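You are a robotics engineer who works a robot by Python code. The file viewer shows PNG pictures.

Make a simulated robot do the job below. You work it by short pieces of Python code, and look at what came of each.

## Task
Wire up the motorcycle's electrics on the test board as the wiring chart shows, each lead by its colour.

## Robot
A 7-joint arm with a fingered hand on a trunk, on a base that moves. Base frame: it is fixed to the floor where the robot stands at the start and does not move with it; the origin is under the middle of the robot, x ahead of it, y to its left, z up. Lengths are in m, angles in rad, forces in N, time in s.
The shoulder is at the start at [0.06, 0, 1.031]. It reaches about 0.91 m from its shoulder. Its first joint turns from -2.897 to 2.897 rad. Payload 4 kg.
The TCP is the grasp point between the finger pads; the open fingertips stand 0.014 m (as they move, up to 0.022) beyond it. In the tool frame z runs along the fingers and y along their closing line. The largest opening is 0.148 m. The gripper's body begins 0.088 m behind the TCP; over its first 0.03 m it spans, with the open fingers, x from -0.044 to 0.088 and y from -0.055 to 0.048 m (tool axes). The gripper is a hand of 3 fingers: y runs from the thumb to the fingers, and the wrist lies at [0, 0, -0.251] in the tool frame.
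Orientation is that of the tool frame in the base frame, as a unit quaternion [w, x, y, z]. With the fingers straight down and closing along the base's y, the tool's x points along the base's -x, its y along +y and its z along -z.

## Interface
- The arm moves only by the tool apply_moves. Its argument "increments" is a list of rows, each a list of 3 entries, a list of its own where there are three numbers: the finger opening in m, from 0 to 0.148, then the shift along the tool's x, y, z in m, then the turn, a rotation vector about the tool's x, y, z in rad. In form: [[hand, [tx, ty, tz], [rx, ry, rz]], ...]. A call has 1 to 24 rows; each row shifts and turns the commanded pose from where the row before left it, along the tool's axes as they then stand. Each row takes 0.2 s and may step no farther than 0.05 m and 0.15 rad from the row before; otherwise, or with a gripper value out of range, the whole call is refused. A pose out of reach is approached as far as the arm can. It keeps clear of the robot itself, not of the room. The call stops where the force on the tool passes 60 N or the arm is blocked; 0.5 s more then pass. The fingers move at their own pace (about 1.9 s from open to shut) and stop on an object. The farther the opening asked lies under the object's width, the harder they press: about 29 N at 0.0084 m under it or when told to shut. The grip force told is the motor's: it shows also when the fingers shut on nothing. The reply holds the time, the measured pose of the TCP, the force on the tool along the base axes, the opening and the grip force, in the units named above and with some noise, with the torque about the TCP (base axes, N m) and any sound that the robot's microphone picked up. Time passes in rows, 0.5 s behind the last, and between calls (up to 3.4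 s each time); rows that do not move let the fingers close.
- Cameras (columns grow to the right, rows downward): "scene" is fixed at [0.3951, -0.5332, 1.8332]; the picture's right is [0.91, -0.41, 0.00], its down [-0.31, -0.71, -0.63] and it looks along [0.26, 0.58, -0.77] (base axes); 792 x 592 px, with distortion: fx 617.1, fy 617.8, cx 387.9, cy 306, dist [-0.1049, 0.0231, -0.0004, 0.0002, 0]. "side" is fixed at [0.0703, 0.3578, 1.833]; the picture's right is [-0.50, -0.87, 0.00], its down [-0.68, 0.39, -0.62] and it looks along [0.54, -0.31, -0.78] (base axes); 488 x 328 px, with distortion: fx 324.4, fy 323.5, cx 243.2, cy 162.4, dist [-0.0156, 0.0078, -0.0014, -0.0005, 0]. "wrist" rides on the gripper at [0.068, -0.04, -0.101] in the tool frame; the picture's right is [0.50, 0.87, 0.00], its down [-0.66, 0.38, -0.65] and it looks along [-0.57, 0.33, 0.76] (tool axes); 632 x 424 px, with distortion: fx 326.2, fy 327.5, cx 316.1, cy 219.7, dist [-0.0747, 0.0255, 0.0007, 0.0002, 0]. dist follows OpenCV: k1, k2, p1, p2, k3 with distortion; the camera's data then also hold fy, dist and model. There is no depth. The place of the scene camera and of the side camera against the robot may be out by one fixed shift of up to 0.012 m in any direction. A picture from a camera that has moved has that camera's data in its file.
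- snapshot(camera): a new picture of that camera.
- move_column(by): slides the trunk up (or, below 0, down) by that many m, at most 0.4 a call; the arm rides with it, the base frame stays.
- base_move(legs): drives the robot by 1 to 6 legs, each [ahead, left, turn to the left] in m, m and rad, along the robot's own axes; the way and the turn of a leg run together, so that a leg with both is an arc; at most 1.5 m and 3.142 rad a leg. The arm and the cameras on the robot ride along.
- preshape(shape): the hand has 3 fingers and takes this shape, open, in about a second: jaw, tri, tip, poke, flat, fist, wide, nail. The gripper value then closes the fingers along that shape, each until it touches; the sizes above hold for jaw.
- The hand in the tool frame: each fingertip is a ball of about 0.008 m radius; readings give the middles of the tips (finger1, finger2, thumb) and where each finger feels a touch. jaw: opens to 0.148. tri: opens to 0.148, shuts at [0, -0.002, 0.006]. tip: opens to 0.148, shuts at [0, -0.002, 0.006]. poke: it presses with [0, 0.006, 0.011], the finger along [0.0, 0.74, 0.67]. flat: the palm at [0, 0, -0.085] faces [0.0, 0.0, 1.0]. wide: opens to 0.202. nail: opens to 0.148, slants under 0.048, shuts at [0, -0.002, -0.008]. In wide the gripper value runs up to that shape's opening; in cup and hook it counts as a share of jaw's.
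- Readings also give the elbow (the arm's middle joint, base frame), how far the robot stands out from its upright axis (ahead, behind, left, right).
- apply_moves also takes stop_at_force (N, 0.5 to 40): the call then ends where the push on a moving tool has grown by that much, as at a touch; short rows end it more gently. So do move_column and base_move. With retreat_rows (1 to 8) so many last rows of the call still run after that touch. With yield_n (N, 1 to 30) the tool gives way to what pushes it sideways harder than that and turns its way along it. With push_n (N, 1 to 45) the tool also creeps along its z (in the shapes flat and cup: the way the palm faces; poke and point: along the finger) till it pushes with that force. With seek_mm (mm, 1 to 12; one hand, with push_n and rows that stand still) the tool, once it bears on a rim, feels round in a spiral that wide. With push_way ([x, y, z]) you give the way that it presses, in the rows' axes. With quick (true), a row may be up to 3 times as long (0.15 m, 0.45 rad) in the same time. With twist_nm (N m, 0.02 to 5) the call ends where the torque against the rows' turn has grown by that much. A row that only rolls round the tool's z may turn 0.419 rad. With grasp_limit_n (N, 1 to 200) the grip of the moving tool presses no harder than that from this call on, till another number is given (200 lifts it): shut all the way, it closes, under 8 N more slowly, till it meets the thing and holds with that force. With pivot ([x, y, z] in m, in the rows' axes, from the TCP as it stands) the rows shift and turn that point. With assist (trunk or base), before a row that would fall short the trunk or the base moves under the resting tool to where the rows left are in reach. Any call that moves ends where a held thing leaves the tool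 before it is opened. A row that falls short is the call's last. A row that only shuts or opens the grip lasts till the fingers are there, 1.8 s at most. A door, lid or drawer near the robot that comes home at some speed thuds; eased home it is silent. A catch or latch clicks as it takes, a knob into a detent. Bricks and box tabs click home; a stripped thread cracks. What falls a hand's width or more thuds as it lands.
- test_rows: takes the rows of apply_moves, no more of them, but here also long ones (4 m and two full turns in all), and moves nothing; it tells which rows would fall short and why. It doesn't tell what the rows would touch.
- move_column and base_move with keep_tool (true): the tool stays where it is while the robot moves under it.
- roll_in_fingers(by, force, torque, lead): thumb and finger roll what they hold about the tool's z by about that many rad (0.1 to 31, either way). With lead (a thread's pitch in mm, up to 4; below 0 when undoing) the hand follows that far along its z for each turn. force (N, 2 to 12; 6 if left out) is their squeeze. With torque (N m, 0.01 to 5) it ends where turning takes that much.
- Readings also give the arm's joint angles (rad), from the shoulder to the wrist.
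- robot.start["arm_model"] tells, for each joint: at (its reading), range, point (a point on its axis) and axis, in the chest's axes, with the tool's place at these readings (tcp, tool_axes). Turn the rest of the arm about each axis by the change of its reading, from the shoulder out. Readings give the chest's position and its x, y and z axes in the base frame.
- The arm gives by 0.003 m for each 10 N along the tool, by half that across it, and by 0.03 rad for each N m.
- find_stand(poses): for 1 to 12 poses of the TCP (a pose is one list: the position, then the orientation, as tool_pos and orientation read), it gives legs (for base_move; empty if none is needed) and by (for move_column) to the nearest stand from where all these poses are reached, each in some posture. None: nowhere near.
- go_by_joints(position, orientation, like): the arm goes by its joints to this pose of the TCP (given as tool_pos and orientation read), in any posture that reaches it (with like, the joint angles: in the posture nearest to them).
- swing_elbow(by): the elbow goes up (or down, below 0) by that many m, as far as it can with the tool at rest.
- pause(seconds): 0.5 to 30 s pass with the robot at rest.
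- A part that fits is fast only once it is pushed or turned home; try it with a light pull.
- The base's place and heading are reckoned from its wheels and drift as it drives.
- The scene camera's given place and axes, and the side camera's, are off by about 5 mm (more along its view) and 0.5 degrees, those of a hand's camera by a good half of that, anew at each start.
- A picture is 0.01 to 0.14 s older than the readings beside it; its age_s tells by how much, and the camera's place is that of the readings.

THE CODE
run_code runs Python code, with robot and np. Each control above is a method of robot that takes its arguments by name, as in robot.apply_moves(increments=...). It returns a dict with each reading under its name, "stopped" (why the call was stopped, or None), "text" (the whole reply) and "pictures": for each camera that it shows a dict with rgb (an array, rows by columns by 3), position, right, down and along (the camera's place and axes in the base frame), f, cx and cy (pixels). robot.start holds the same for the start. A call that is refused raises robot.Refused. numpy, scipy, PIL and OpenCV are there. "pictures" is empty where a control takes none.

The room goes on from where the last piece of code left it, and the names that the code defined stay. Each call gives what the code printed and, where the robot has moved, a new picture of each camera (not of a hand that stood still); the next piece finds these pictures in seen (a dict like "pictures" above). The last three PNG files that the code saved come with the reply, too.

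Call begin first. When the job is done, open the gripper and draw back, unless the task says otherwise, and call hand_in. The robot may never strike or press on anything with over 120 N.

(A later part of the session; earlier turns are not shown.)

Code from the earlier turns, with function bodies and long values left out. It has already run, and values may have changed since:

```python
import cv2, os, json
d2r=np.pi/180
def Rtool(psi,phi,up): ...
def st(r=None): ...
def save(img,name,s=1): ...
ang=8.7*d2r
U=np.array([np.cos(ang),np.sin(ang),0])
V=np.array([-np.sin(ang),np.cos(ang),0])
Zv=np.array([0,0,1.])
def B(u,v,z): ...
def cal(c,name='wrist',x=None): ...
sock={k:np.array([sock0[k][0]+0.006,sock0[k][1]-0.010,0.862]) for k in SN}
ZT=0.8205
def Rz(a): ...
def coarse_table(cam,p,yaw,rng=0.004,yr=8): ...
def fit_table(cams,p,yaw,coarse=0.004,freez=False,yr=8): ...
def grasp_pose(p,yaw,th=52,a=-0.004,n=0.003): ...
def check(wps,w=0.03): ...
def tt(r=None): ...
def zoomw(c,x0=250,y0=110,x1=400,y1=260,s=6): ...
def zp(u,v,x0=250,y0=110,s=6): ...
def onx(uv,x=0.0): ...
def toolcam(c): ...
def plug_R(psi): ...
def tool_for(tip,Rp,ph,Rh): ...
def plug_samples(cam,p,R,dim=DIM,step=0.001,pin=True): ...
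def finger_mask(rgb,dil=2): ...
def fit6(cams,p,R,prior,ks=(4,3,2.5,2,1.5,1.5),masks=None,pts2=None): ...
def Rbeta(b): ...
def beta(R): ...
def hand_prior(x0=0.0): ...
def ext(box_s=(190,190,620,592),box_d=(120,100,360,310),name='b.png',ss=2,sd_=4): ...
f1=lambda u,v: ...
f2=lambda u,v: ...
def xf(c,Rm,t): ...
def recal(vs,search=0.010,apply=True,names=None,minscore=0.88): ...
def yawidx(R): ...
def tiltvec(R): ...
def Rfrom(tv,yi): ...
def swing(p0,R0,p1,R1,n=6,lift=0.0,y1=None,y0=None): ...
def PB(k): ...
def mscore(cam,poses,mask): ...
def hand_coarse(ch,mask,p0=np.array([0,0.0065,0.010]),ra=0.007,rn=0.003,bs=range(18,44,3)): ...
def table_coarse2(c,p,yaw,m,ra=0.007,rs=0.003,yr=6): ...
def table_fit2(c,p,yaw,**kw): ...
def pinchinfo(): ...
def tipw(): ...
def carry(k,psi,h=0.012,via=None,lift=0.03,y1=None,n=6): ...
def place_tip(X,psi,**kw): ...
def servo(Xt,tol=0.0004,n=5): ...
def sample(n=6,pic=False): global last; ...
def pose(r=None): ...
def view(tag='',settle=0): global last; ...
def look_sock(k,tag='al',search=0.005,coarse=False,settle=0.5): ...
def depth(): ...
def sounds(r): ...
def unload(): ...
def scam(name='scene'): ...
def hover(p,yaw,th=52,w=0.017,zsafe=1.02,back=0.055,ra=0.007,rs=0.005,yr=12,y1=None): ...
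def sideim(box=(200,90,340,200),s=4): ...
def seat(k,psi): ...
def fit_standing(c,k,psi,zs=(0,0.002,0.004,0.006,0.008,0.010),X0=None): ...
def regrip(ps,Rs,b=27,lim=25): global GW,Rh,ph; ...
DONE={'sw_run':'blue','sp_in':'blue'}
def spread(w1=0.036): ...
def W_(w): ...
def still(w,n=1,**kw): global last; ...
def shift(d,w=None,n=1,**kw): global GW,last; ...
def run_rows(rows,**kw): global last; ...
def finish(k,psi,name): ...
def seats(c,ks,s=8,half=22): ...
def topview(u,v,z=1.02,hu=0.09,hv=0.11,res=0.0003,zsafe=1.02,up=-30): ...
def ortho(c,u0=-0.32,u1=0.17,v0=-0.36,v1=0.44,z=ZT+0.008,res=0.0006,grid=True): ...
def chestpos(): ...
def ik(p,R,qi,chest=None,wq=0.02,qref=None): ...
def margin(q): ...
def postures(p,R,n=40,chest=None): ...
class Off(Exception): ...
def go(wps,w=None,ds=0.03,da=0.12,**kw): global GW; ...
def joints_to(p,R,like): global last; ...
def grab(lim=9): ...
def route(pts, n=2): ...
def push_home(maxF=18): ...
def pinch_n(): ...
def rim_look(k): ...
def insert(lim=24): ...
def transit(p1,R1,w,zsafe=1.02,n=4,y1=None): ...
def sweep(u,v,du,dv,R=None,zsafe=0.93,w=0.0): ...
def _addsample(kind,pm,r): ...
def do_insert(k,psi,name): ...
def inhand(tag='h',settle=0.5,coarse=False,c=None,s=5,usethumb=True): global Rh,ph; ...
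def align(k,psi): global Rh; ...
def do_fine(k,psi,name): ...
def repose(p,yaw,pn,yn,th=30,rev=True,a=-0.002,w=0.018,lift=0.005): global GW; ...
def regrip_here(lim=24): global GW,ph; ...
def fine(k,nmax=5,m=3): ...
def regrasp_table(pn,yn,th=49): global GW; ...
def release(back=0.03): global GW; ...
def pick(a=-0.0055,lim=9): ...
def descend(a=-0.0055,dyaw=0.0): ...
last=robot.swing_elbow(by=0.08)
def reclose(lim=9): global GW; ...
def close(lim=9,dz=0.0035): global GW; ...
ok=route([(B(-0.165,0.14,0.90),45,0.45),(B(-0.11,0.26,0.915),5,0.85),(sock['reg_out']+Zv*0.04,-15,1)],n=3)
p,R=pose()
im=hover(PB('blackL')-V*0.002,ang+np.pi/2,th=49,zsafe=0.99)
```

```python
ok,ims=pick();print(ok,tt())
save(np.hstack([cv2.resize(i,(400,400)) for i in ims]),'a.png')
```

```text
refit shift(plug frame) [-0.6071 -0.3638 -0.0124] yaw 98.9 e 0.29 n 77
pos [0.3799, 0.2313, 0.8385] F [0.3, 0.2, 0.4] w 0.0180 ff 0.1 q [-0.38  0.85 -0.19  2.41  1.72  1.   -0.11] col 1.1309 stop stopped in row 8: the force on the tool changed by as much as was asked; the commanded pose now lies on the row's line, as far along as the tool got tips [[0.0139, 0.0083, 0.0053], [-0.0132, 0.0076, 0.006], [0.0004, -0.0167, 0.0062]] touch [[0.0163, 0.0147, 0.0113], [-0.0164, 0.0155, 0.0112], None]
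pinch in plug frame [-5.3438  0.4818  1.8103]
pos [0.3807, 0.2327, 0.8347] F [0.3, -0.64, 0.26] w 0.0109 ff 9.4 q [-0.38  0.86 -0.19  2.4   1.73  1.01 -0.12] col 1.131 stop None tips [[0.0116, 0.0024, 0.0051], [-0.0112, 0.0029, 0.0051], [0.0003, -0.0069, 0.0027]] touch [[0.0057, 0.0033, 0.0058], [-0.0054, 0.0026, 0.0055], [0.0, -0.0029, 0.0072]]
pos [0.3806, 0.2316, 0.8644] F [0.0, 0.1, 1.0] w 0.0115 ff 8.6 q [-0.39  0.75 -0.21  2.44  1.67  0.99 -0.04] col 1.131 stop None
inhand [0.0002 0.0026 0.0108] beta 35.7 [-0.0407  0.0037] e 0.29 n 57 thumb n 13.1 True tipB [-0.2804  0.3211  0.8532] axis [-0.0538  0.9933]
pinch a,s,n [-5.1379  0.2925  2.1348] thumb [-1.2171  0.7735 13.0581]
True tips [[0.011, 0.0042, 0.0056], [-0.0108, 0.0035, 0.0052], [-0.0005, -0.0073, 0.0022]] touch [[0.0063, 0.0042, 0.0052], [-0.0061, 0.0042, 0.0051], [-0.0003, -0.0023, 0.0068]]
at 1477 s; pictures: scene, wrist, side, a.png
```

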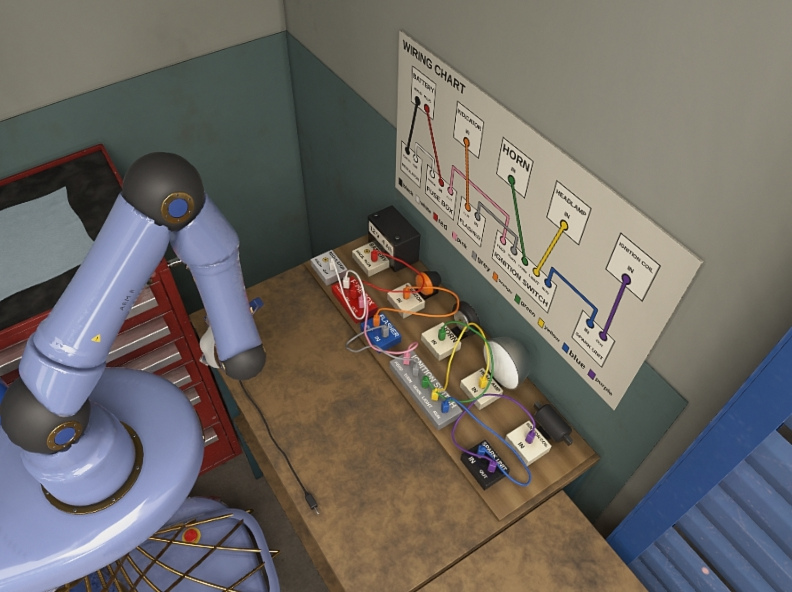

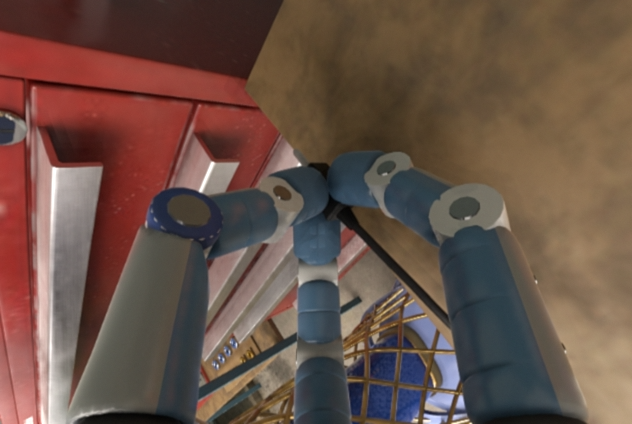

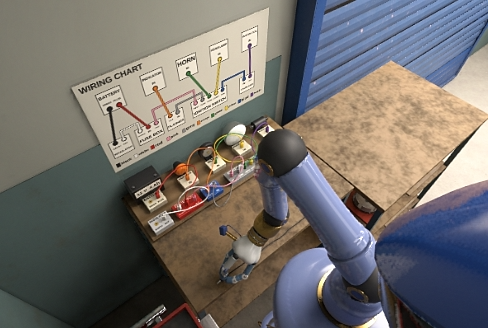

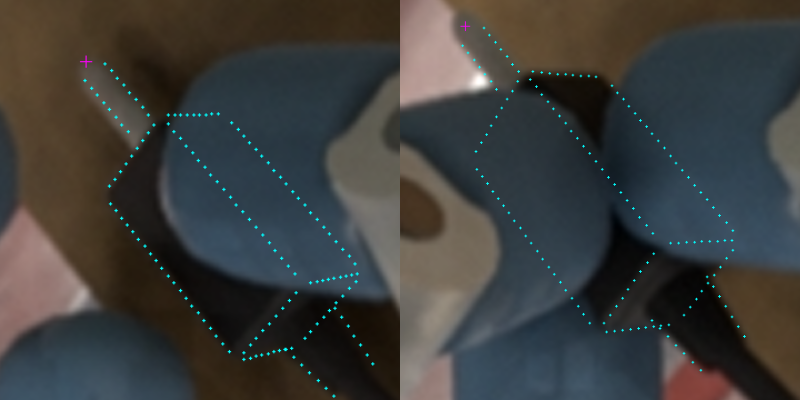

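```python
Rp=np.array([-0.278,-0.09]);path=[(-0.28,0.295),(-0.165,0.335),(-0.14,0.44),(-0.115,0.535)]
for a_,b_ in zip(path[:-1],path[1:]):
    for s in np.linspace(0,1,50):
        L=np.array(a_)*(1-s)+np.array(b_)*s;d=L-Rp
        if np.linalg.norm(d)>0.378: Rp=L-d/np.linalg.norm(d)*0.378
print(Rp,np.linalg.norm(Rp-[0.007,0.365]))
ok=route([(B(-0.16,0.36,0.875),-88,0.0),(B(-0.135,0.465,0.88),-88,0.0),(B(-0.11,0.56,0.885),-88,0.0),(B(-0.095,0.485,0.925),-62,0.55),(B(-0.05,0.42,0.925),-40,1),(sock['reg_earth']+Zv*0.04,-36,1)],n=2)
print(ok,tt(),last['elbow'])
c,im=inhand(coarse=True);pinchinfo();save(im,'a.png')
```

```text
[-0.2143  0.1703] 0.29478053331690623
pos [0.6464, 0.3553, 0.9263] F [0.3, -0.9, -0.3] w 0.0108 ff 9.1 q [-1.24  1.15 -0.79  1.15  0.11  0.94  1.44] col 1.1293 stop None
True tips [[0.011, 0.0042, 0.0056], [-0.0108, 0.0035, 0.0052], [0.0002, -0.0056, 0.0014]] touch [[0.0061, 0.0035, 0.0056], [-0.0052, 0.0041, 0.0056], [-0.0005, -0.0003, 0.0057]] [0.2673, 0.2851, 1.2452]
inhand [0.0001 0.0034 0.0117] beta 36.0 [-0.0241 -0.0047] e 0.30 n 58 thumb n 13.3 True tipB [0.0077 0.3647 0.8934] axis [-0.0235 -0.0109]
pinch a,s,n [-5.3818  0.0769  3.3058] thumb [-3.058  -0.1261 13.2993]
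at 1487 s; pictures: scene, wrist, side, a.png
```

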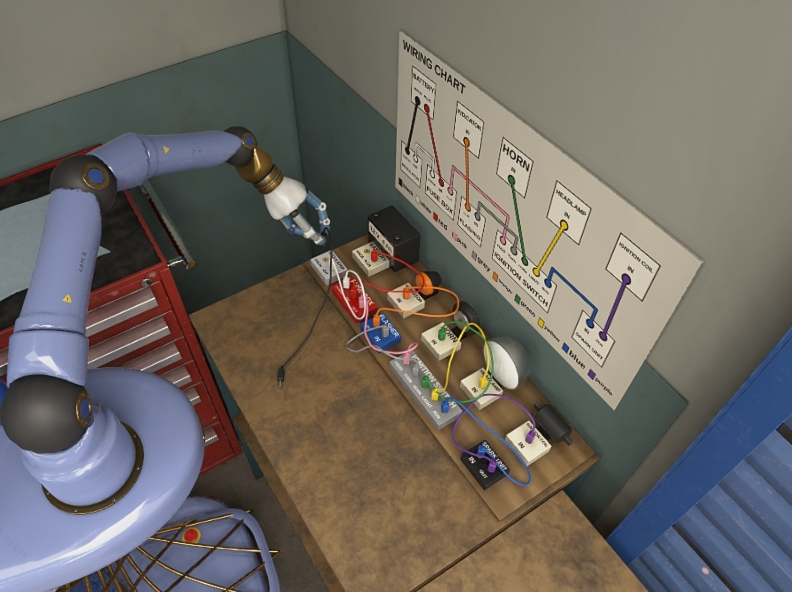

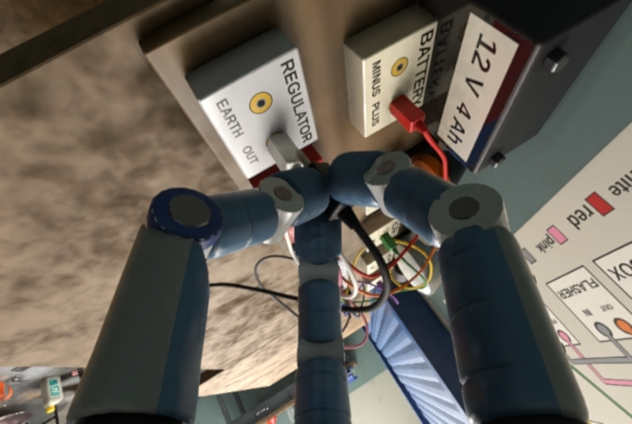

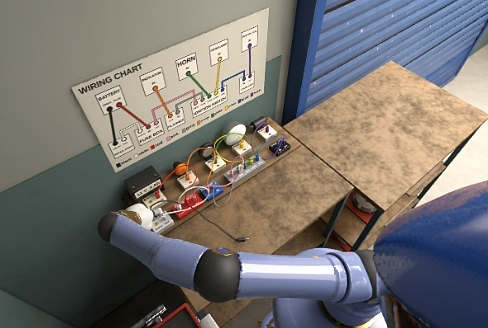

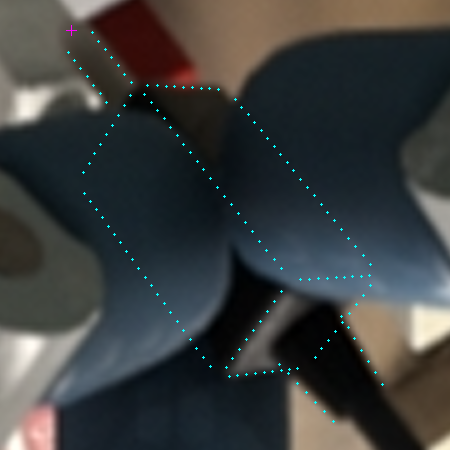

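```python
do_insert('reg_earth',-36,'black')
```

```text
inhand [0.     0.0033 0.0117] beta 36.2 [-0.0232 -0.0074] e 0.30 n 60 thumb n 13.3 True tipB [0.0077 0.3648 0.8933] axis [-0.0246 -0.0084]
inhand [-0.0001  0.0014  0.0106] beta 41.1 [-0.0197 -0.0104] e 0.30 n 56 thumb n 12.4 True tipB [0.0056 0.3678 0.8655] axis [-0.0568  0.0622]
   socket seen at offset [ 0.2 -1.6] score 0.97 tip-socket (u,v,z) mm [-1.7812  4.6503 11.751 ] 5
err(u,v,z) [-1.8052  2.2332 -6.1636] sd [0.5524 0.1798 0.0935] beta 36.7 tilt 0.07 s 0.98
err(u,v,z) [-0.8017  1.4484 -3.2302] sd [0.034  0.1092 0.2032] beta 36.4 tilt 0.08 s 0.97
err(u,v,z) [-0.7126 -0.5639 -4.0867] sd [0.0959 0.0526 0.0145] beta 36.6 tilt 0.08 s 0.95
err(u,v,z) [ 0.3464  0.0214 -2.8583] sd [0.1231 0.0694 0.0981] beta 36.2 tilt 0.08 s 0.94
pinch a,s,n [-6.025  -0.0576  3.523 ] thumb [-2.7236  0.3726 12.2619]
enter [0.0, -0.4, 1.7] depth 2.9 None
   [-1.2, 1.4, 2.4] 0.011 depth 4.0
   [-0.4, 1.0, 2.4] 0.011 depth 7.2 [] 
   [-1.9, 1.9, 5.9] 0.011 depth 7.3 [] 
   [0.8, 2.3, 9.2] 0.0106 depth 8.3 [] 
   [-1.4, 2.5, 12.5] 0.0101 depth 10.5 [] 
   [-2.2, 1.3, 15.2] 0.0102 depth 12.1 [] 
   [0.9, 1.2, 11.5] 0.0107 depth 15.2 ['heard: snap'] 
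  home [0.1, 0.0, 14.1] depth 15.9 []
pull [-1.8, -1.2, -4.0] depth 11.9 []
open [-0.1, 1.2, 0.1] 0.0181 tips [[0.015, 0.0082, 0.0058], [-0.015, 0.0084, 0.0063], [0.0002, -0.0171, 0.0061]] touch None []
clear [0.2, -0.6, 1.0] None
seated plug offset [ 0.7011 -0.3926 11.9689] e 0.38 n 132
at 1518 s; pictures: scene, wrist, side, a.png
```

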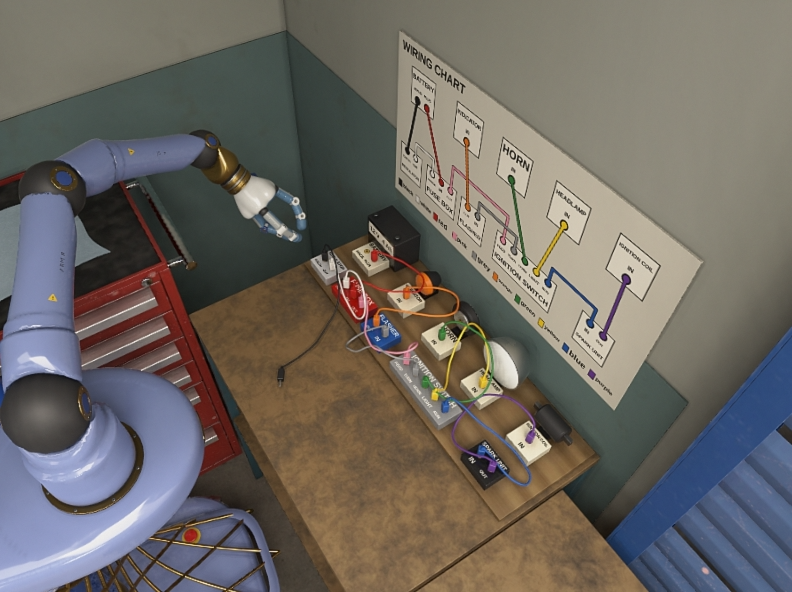

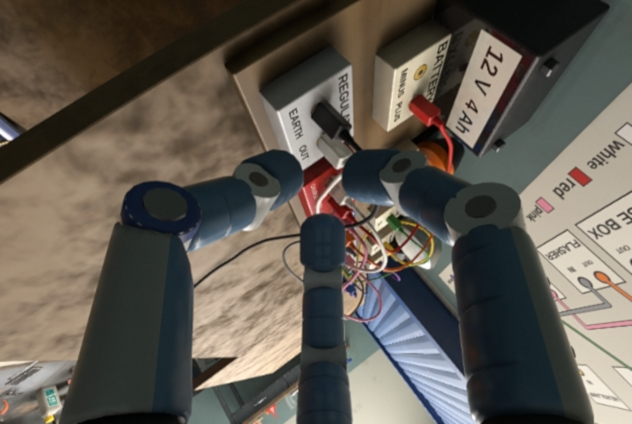

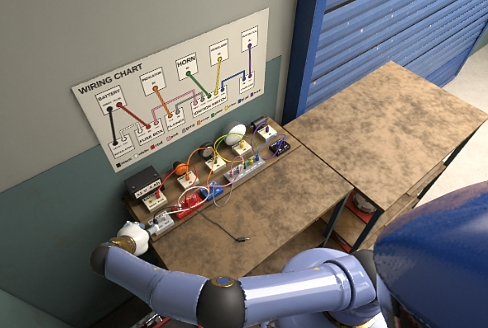

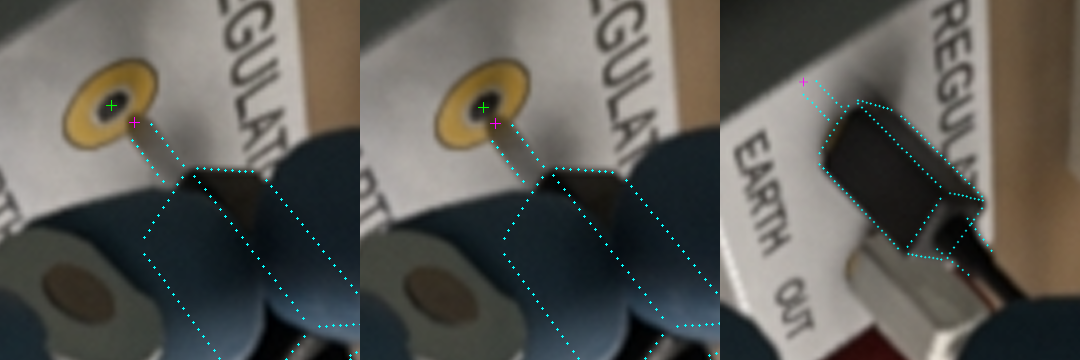

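```python
p,R=pose();go([(p-U*0.04+Zv*0.07,R)],0.05,stop_at_force=5);print(st(),last['elbow'])
save(ortho(scam(),-0.30,0.0,0.0,0.42,res=0.0005),'a.png')
```

```text
pos [0.5596, 0.3802, 0.9998] F [-0.3, 0.4, -1.0] w 0.0494 ff 0.1 q [-1.54  1.   -0.91  1.35  0.02  1.    1.57] col 1.13 stop None [0.1768, 0.2907, 1.2907]
at 1522 s; pictures: scene, wrist, side, a.png
```

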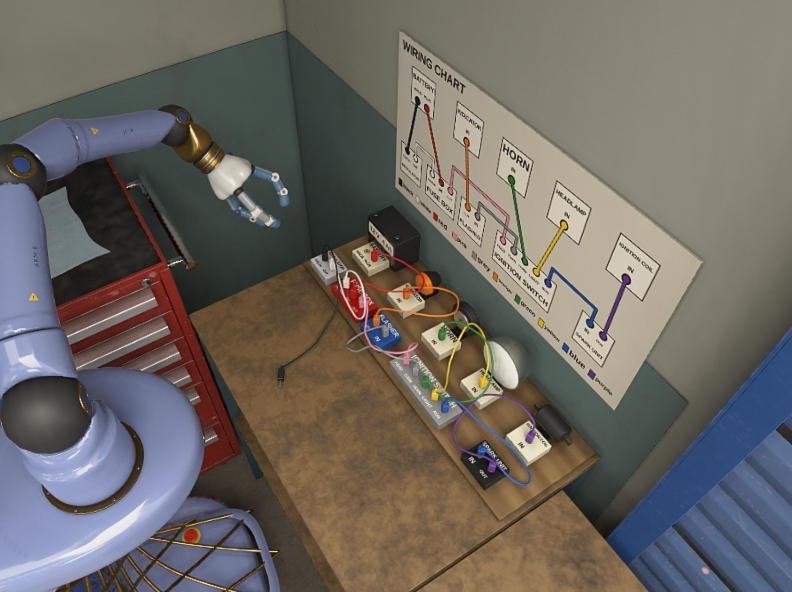

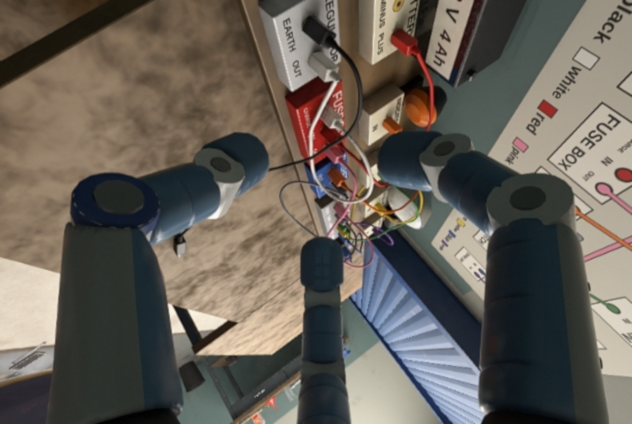

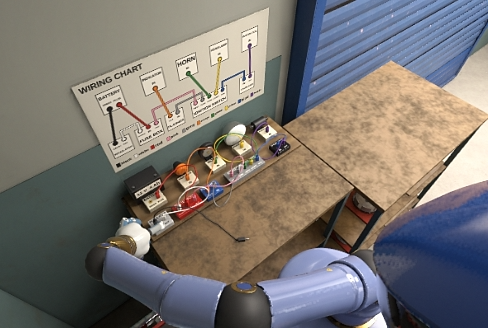

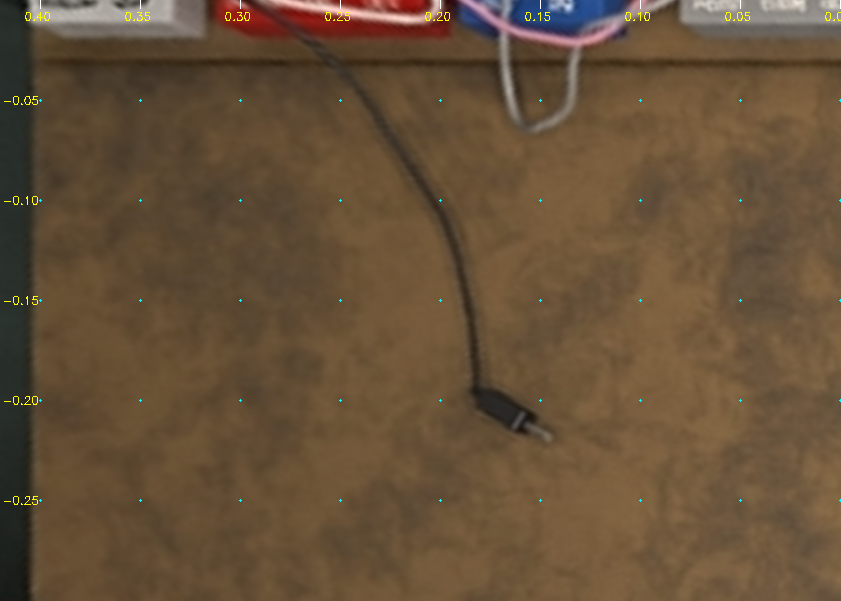

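```python
im=hover(B(-0.204,0.168,ZT+0.006),-112*d2r,th=48,zsafe=1.0,yr=15);print(tt())
if im is not None:
    ok,ims=pick();print(ok,tt())
    save(np.hstack([cv2.resize(i,(400,400)) for i in [im]+ims]),'a.png')
```

```text
pos [0.49, 0.1639, 0.8755] F [0.18, -0.05, -0.05] w 0.0171 ff 0.0 q [-0.86  1.06 -0.28  1.41 -0.17  1.43 -0.46] col 1.1295 stop None
fit [-0.2043  0.1688  0.8265] yaw -113.5 e 0.31 n 125 shift [-0.4557  0.754  -0.0048]
tips [[0.0145, 0.0076, 0.0057], [-0.0142, 0.0081, 0.0055], [-0.0002, -0.0161, 0.0062]] touch None
refit shift(plug frame) [-0.2231 -0.6575 -0.0055] yaw -113.3 e 0.25 n 85
pos [0.4744, 0.1298, 0.8388] F [0.3, 0.9, 1.7] w 0.0161 ff 0.1 q [-0.85  1.08 -0.3   1.54 -0.15  1.28 -0.47] col 1.1296 stop stopped in row 8: the force on the tool changed by as much as was asked; the commanded pose now lies on the row's line, as far along as the tool got tips [[0.0145, 0.0076, 0.0057], [-0.0142, 0.0081, 0.0055], [-0.0002, -0.0161, 0.0062]] touch [[0.0149, 0.0135, 0.0132], [-0.0158, 0.0142, 0.0116], None]
pinch in plug frame [-6.1199 -0.722   1.9123]
pos [0.4757, 0.1274, 0.8347] F [0.35, 0.16, 0.53] w 0.0117 ff 9.3 q [-0.84  1.09 -0.3   1.53 -0.15  1.28 -0.47] col 1.1296 stop None tips [[0.0126, 0.0042, 0.0048], [-0.0107, 0.0031, 0.0047], [0.0003, -0.0074, 0.0034]] touch [[0.0067, 0.0037, 0.0054], [-0.006, 0.0041, 0.0049], [0.0002, -0.0021, 0.0074]]
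pos [0.4746, 0.1285, 0.8641] F [0.2, -0.2, 0.0] w 0.0117 ff 8.6 q [-0.85  1.02 -0.3   1.56 -0.16  1.31 -0.48] col 1.1296 stop None
inhand [0.     0.0025 0.0104] beta 41.7 [-0.0141  0.0099] e 0.22 n 56 thumb n 12.1 True tipB [-0.2192  0.1458  0.8549] axis [-0.5165 -0.8563]
pinch a,s,n [-5.0817 -0.1209  2.445 ] thumb [ 1.3338 -0.1667 12.0629]
True tips [[0.0126, 0.0042, 0.0048], [-0.0121, 0.0039, 0.0052], [0.0003, -0.0074, 0.0034]] touch [[0.0056, 0.0035, 0.0047], [-0.0068, 0.0042, 0.0052], [0.0001, -0.0027, 0.0075]]
at 1538 s; pictures: scene, wrist, side, a.png
```

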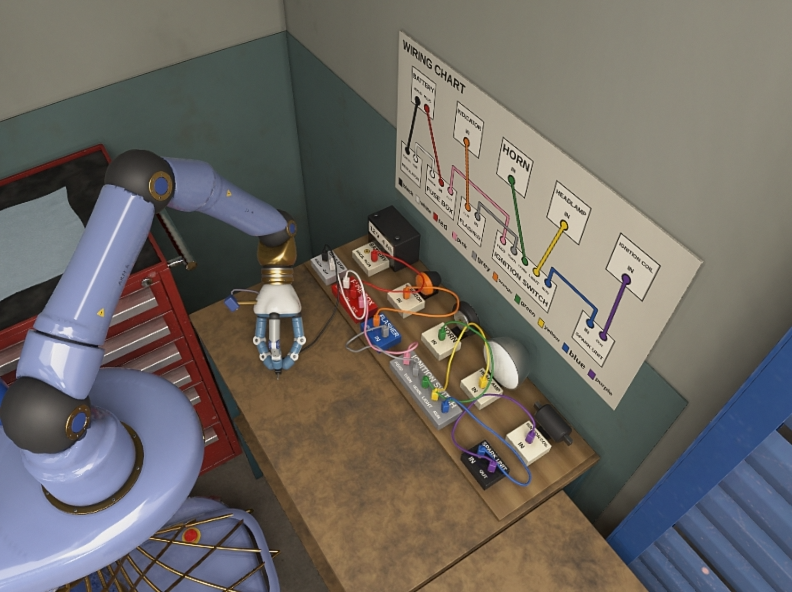

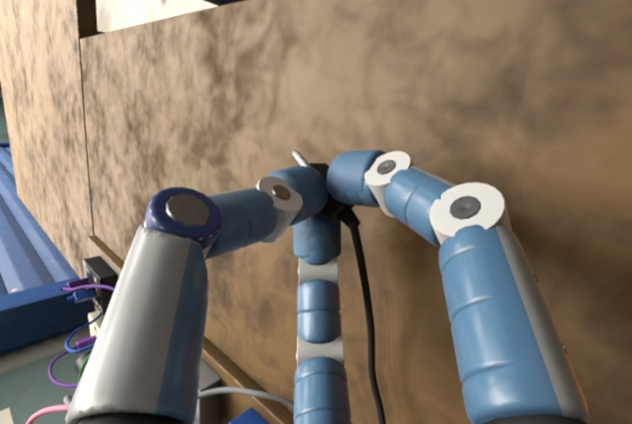

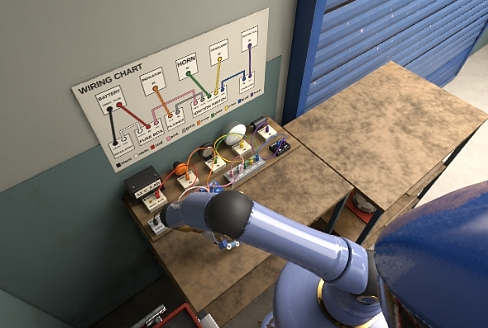

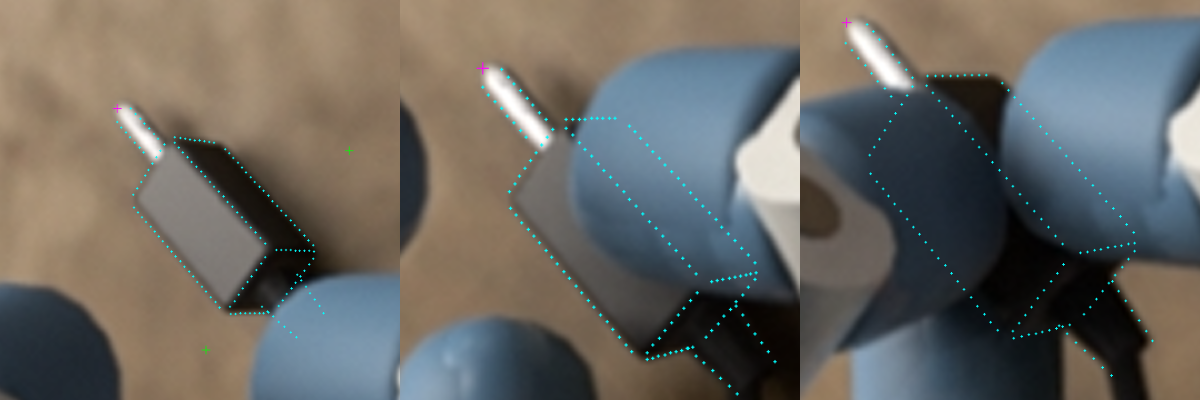

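```python
Rh=Rbeta(38)
ok=route([(B(-0.175,0.19,0.91),45,0.45),(B(-0.11,0.23,0.97),5,0.9)],n=3)
print(ok,tt(),last['elbow'])
c,im=inhand(coarse=True);pinchinfo();save(im,'a.png')
```

```text
pos [0.5531, 0.2, 1.0037] F [0.2, 0.5, -0.5] w 0.0112 ff 9.0 q [-1.25  0.31 -0.75  2.2  -0.09  0.25  0.56] col 1.1296 stop None
True tips [[0.0122, 0.0033, 0.0055], [-0.0119, 0.0033, 0.0045], [0.0003, -0.0074, 0.0034]] touch [[0.0058, 0.0029, 0.0046], [-0.0061, 0.0031, 0.0049], [0.0008, -0.0026, 0.0061]] [0.2058, 0.1086, 1.4448]
inhand [0.0001 0.0025 0.0105] beta 39.3 [0.0017 0.0145] e 0.28 n 60 thumb n 12.2 True tipB [-0.1112  0.2311  0.9705] axis [-0.1765  0.0067]
pinch a,s,n [-4.7663 -0.0159  2.9303] thumb [ 0.7742 -0.0215 12.2241]
at 1544 s; pictures: scene, wrist, side, a.png
```

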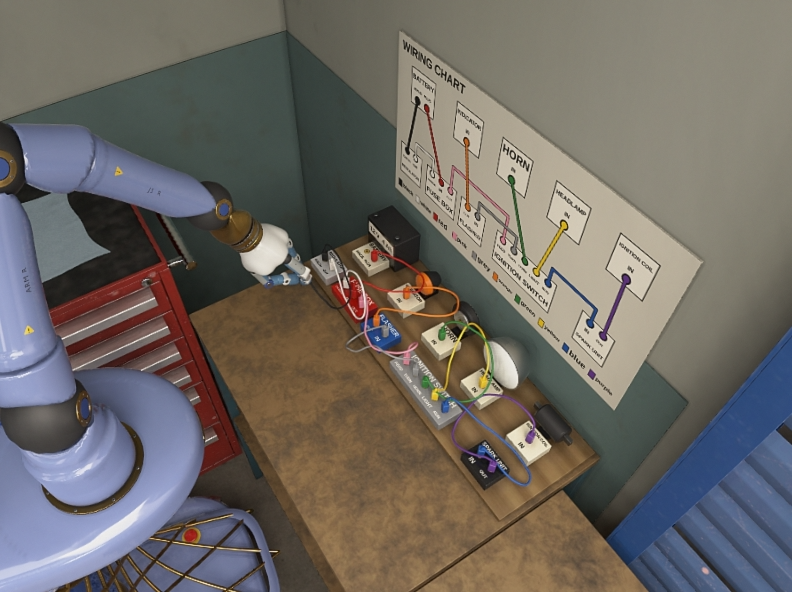

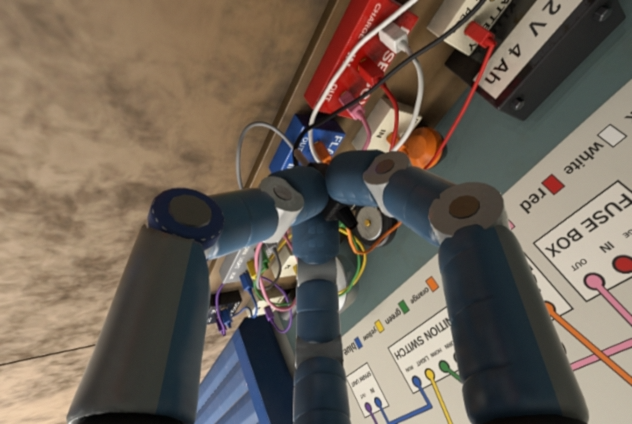

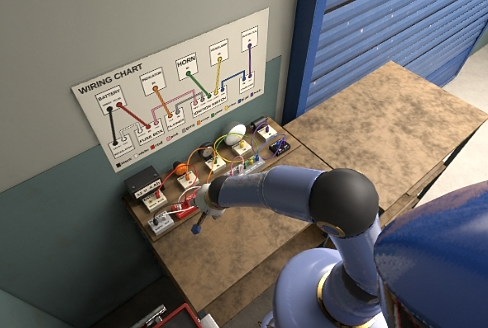

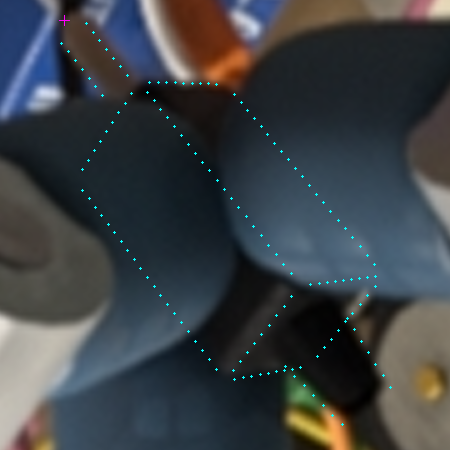

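```python
ok=route([(B(0.03,0.24,1.0),-8,1),(B(0.08,0.32,0.975),-22,1),(sock['bat_minus']-U*0.004+Zv*0.07,-22,1)],n=2)
print(ok,tt(),last['elbow'])
if ok:
    shift(-Zv*0.05,0.0,8,stop_at_force=3);print(st(),tt())
    c,im=inhand();pinchinfo();save(im,'a.png')
```

```text
pos [0.7339, 0.3383, 0.9562] F [0.7, 0.3, 0.0] w 0.0108 ff 8.6 q [-1.12  1.16 -0.84  1.09  0.18  0.77  1.09] col 1.1301 stop None
True tips [[0.0122, 0.0033, 0.0055], [-0.0119, 0.0033, 0.0045], [0.0003, -0.0074, 0.0034]] touch [[0.0061, 0.0027, 0.0048], [-0.006, 0.0034, 0.0049], [0.0004, -0.0018, 0.0052]] [0.2981, 0.2689, 1.2443]
pos [0.7336, 0.3391, 0.9064] F [-0.5, 0.3, 0.0] w 0.0108 ff 9.0 q [-1.11  1.24 -0.82  1.09  0.18  0.7   1.14] col 1.1301 stop None tips [[0.0122, 0.0033, 0.0055], [-0.0119, 0.0033, 0.0045], [0.0003, -0.0074, 0.0034]] touch [[0.0056, 0.0027, 0.0051], [-0.0054, 0.0019, 0.0052], [0.0003, -0.001, 0.0053]]
inhand [0.0002 0.0028 0.0105] beta 34.4 [-0.0077  0.0017] e 0.27 n 57 thumb n 12.5 True tipB [0.0953 0.3363 0.8742] axis [ 0.0706 -0.0505]
pinch a,s,n [-4.8232  0.0858  2.7301] thumb [-0.1072 -0.0839 12.4667]
at 1550 s; pictures: scene, wrist, side, a.png
```

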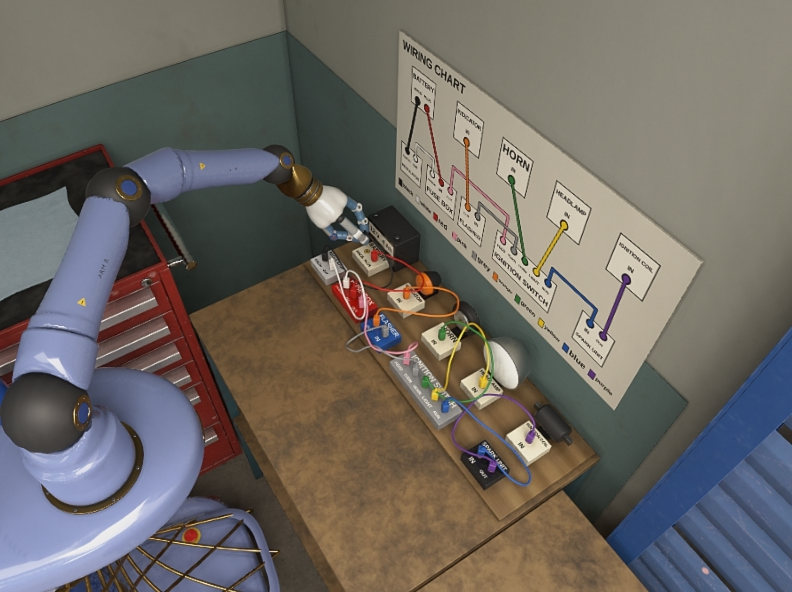

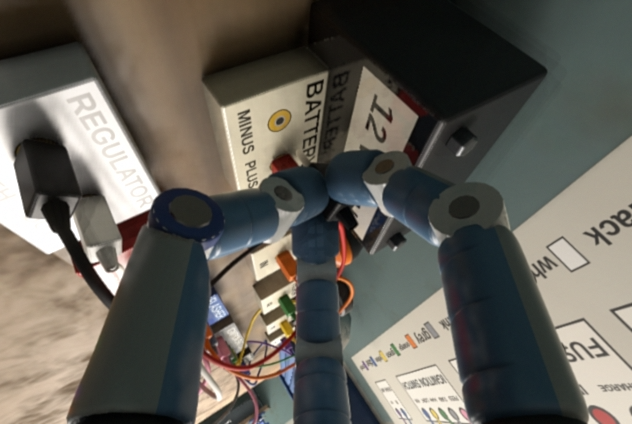

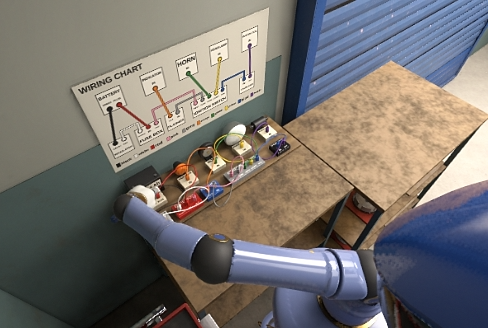

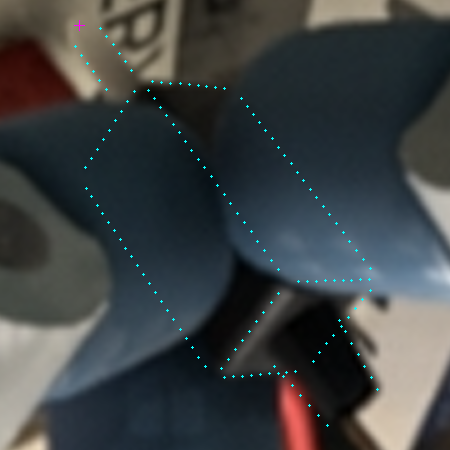

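```python
place_tip(sock['bat_minus']+U*0.0015-V*0.001+Zv*0.008,-22,ds=0.006,da=0.05,stop_at_force=3);print(st(),tt())
ok,ims=fine('bat_minus');print(ok,tt(),last['force']);pinchinfo()
save(np.hstack(ims[-3:]),'a.png')
```

```text
pos [0.7402, 0.3359, 0.8959] F [-0.6, -0.4, 0.1] w 0.0108 ff 9.4 q [-1.03  1.24 -0.75  1.02  0.22  0.74  1.08] col 1.1301 stop None tips [[0.0122, 0.0033, 0.0055], [-0.0119, 0.0033, 0.0045], [0.0003, -0.0074, 0.0034]] touch [[0.0066, 0.0033, 0.0049], [-0.0062, 0.003, 0.0054], [0.0006, -0.0009, 0.0069]]
err(u,v,z) [-0.13    1.266  -8.4804] sd [0.0878 0.049  0.0505] beta 34.7 tilt 0.01 s 0.91
err(u,v,z) [-1.5808  1.0844 -2.642 ] sd [0.0847 0.0822 0.0215] beta 34.1 tilt 0.01 s 0.80
err(u,v,z) [-0.4283  0.5106 -2.5537] sd [0.0182 0.117  0.0953] beta 33.9 tilt 0.02 s 0.82
True tips [[0.0122, 0.0033, 0.0055], [-0.0119, 0.0033, 0.0045], [0.0003, -0.0074, 0.0034]] touch [[0.0067, 0.0029, 0.0054], [-0.0061, 0.0033, 0.0046], [-0.0001, -0.0011, 0.006]] [-0.2, 0.3, -0.2]
pinch a,s,n [-5.3609  0.182   3.1495] thumb [-0.7316 -0.1585 12.9232]
at 1557 s; pictures: scene, wrist, side, a.png
```

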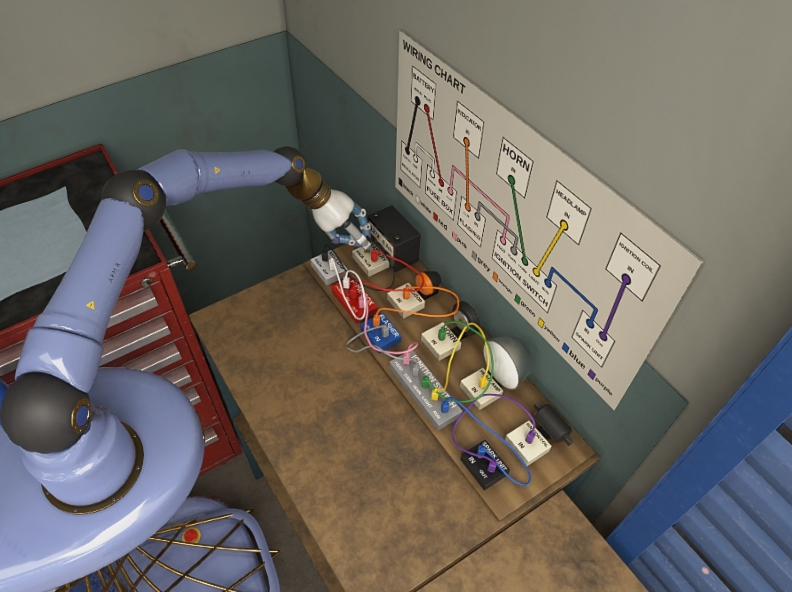

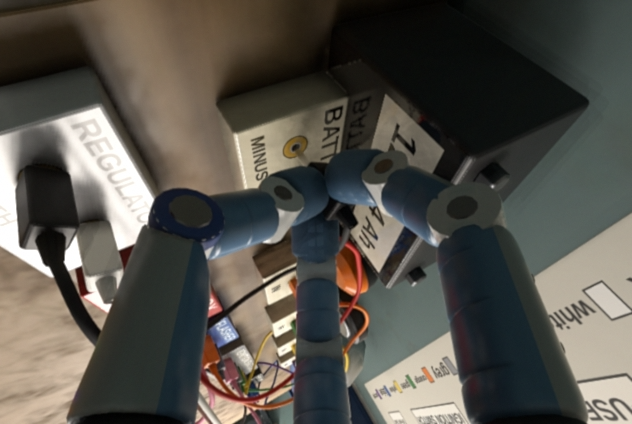

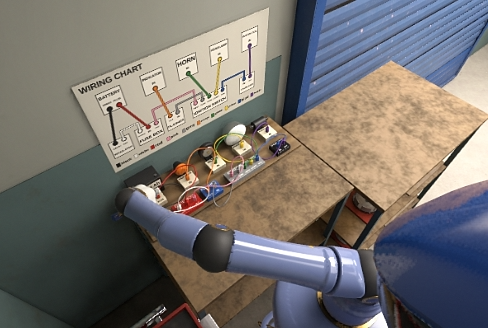

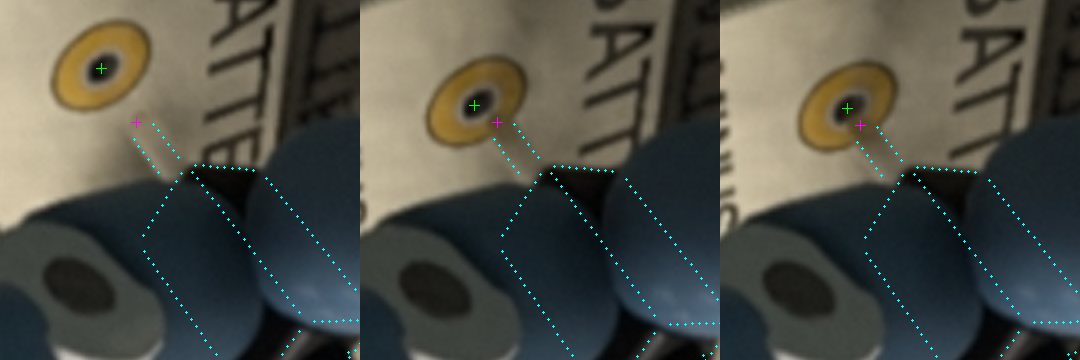

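```python
if insert():
    DONE['bat_minus']='black'
    if release(back=0.022):
        p,R=pose();go([(p-R[:,2]*0.02+Zv*0.015,R)],stop_at_force=4);save(seat('bat_minus',-22),'a.png')
print(DONE,len(DONE))
```

```text
enter [0.1, 0.4, 2.2] depth 1.4 None
  lip [-2.0, 0.2, 3.5] depth 3.2
   [-0.6, 1.3, 3.4] 0.0091 depth 4.7
   [-1.0, -0.5, 3.0] 0.0091 depth 8.0 [] 
   [-1.7, 0.0, 6.1] 0.0096 depth 8.4 [] 
   [-1.9, -0.5, 8.1] 0.0096 depth 9.6 [] 
   [-1.2, 0.4, 7.7] 0.0096 depth 12.5 [] 
   [-2.4, 0.7, 9.2] 0.0096 depth 14.3 ['heard: snap'] 
  home [-2.7, -0.7, 11.6] depth 14.2 []
pull [-0.6, 1.5, -0.5] depth 14.6 []
open [0.5, 0.1, 0.9] 0.018 tips [[0.0135, 0.0046, 0.0051], [-0.0141, 0.0038, 0.0036], [-0.0001, -0.0075, 0.0015]] touch None []
clear [-0.2, -0.3, -0.9] None
seated plug offset [-0.4168  1.6757 11.9896] e 0.34 n 127
{'sw_run': 'blue', 'sp_in': 'blue', 'coil': 'purple', 'sp_out': 'purple', 'head': 'yellow', 'sw_light': 'yellow', 'horn': 'green', 'sw_horn': 'green', 'sw_turn': 'grey', 'sw_feed': 'pink', 'fl_in': 'grey', 'fl_out': 'orange', 'ind': 'orange', 'fuse_out': 'pink', 'fuse_in': 'red', 'bat_plus': 'red', 'fuse_chg': 'white', 'reg_out': 'white', 'reg_earth': 'black', 'bat_minus': 'black'} 20
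at 1573 s; pictures: scene, wrist, side, a.png
```

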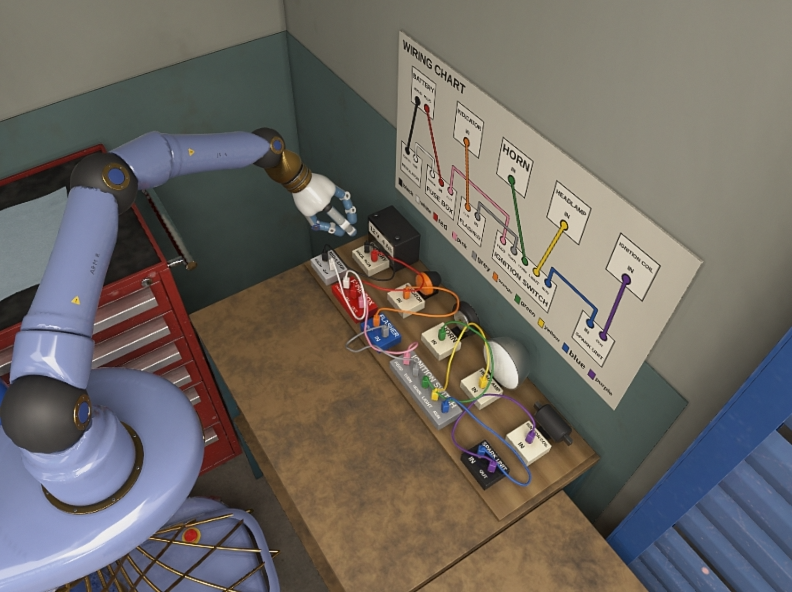

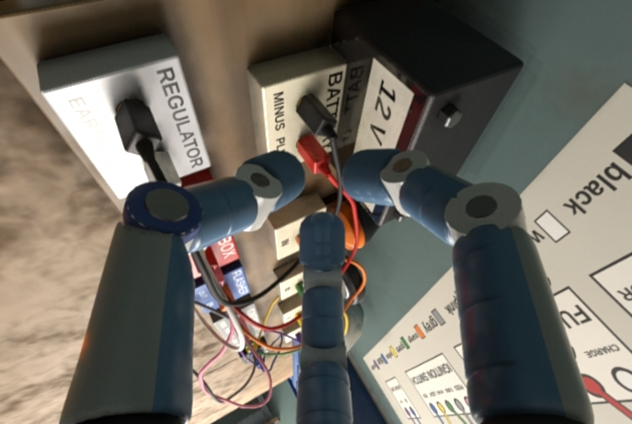

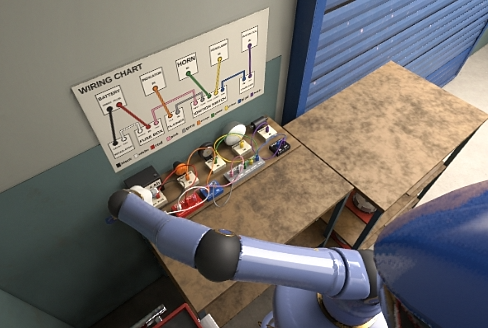

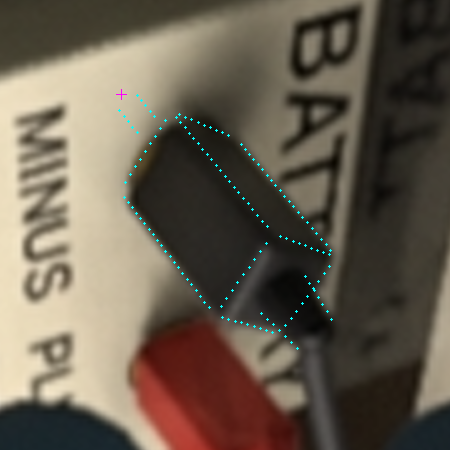

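```python
p,R=pose();go([(p+Zv*0.05-U*0.01,R),(p+Zv*0.08-U*0.14,R)],0.03,stop_at_force=5);print(st())
for up in (150,-30,-150,170):
    R1=Rtool(9,35,up);cam=R1@np.array([0.068,-0.04,-0.101]);print(up,yawidx(R1),[round(x,3) for x in (cam@U,cam@V,cam[2])],R1@np.array([-0.57,0.33,0.76]))
p0,R0=pose();R1=Rtool(9,35,150)
wps=swing(p0,R0,B(-0.10,0.33,1.0),R1,5)+[(B(-0.07,0.35,0.925),R1)]
print(check(wps,0.10))
```

```text
pos [0.5681, 0.3299, 1.0155] F [0.6, -0.2, -0.4] w 0.0309 ff 0.1 q [-1.58  0.79 -0.96  1.68  0.1   0.7   1.18] col 1.1286 stop None
150 159.0 [np.float64(-0.123), np.float64(-0.001), np.float64(0.037)] [ 0.9633  0.1534 -0.2448]
-30 -21.0 [np.float64(0.007), np.float64(0.001), np.float64(0.128)] [-0.1022 -0.017  -1.0003]
-150 219.0 [np.float64(-0.089), np.float64(-0.069), np.float64(0.06)] [ 0.6071  0.6741 -0.4341]
170 179.0 [np.float64(-0.118), np.float64(-0.028), np.float64(0.04)] [ 0.8957  0.3707 -0.2677]
every row is in reach
fingertips at the last pose, as now bent (base frame): [[0.57, 0.343, 0.912], [0.6, 0.326, 0.932], [0.576, 0.303, 0.912]]
at 1581 s; pictures: scene, wrist, side
```

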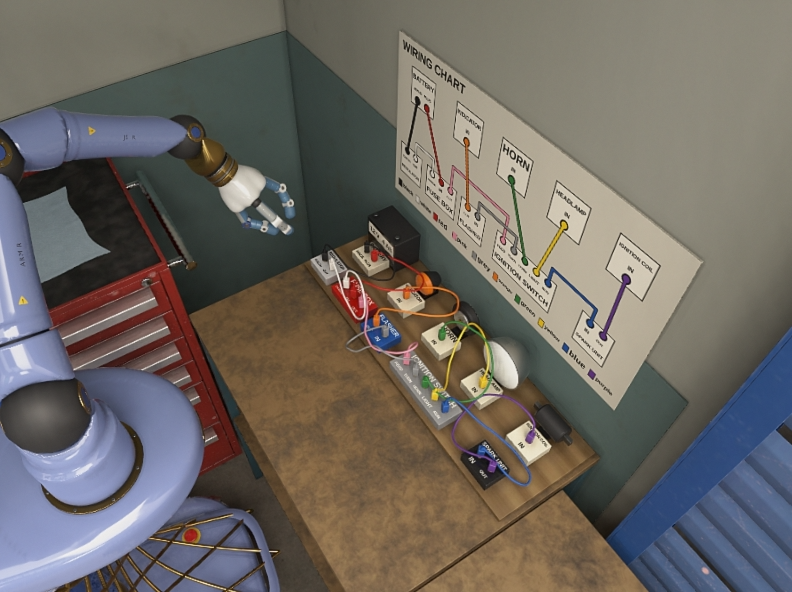

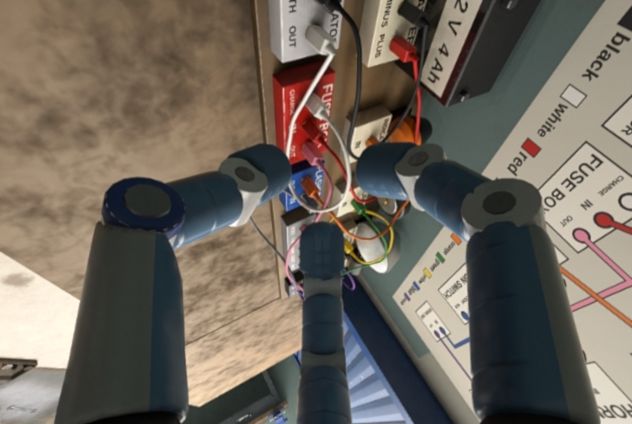

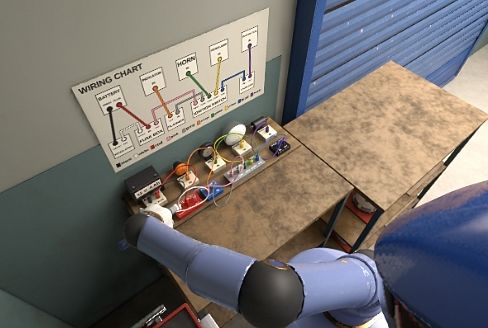

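```python
RI=Rtool(9,35,150)
p0,R0=pose()
go(swing(p0,R0,B(-0.11,0.31,1.0),RI,5),0.03,0.04,0.14)
go([(B(-0.085,0.31,0.925),RI)],0.09,ds=0.02,stop_at_force=3);print(st())
c=cal(view('i',0.8));CI=[c]
save(np.ascontiguousarray(np.array(c['rgb'])[::-1,::-1]),'b.png')
save(np.vstack([seats(c,['reg_earth','reg_out','fuse_chg','fuse_in'],7,20),seats(c,['bat_minus','bat_plus','fuse_out','ind'],7,20)]),'a.png')
```

```text
pos [0.5703, 0.2806, 0.9245] F [0.6, 0.5, 0.1] w 0.0892 ff 0.0 q [-1.26  0.65 -0.63  2.1  -0.48 -0.    0.1 ] col 1.1286 stop None
at 1588 s; pictures: scene, wrist, side, b.png, a.png
```

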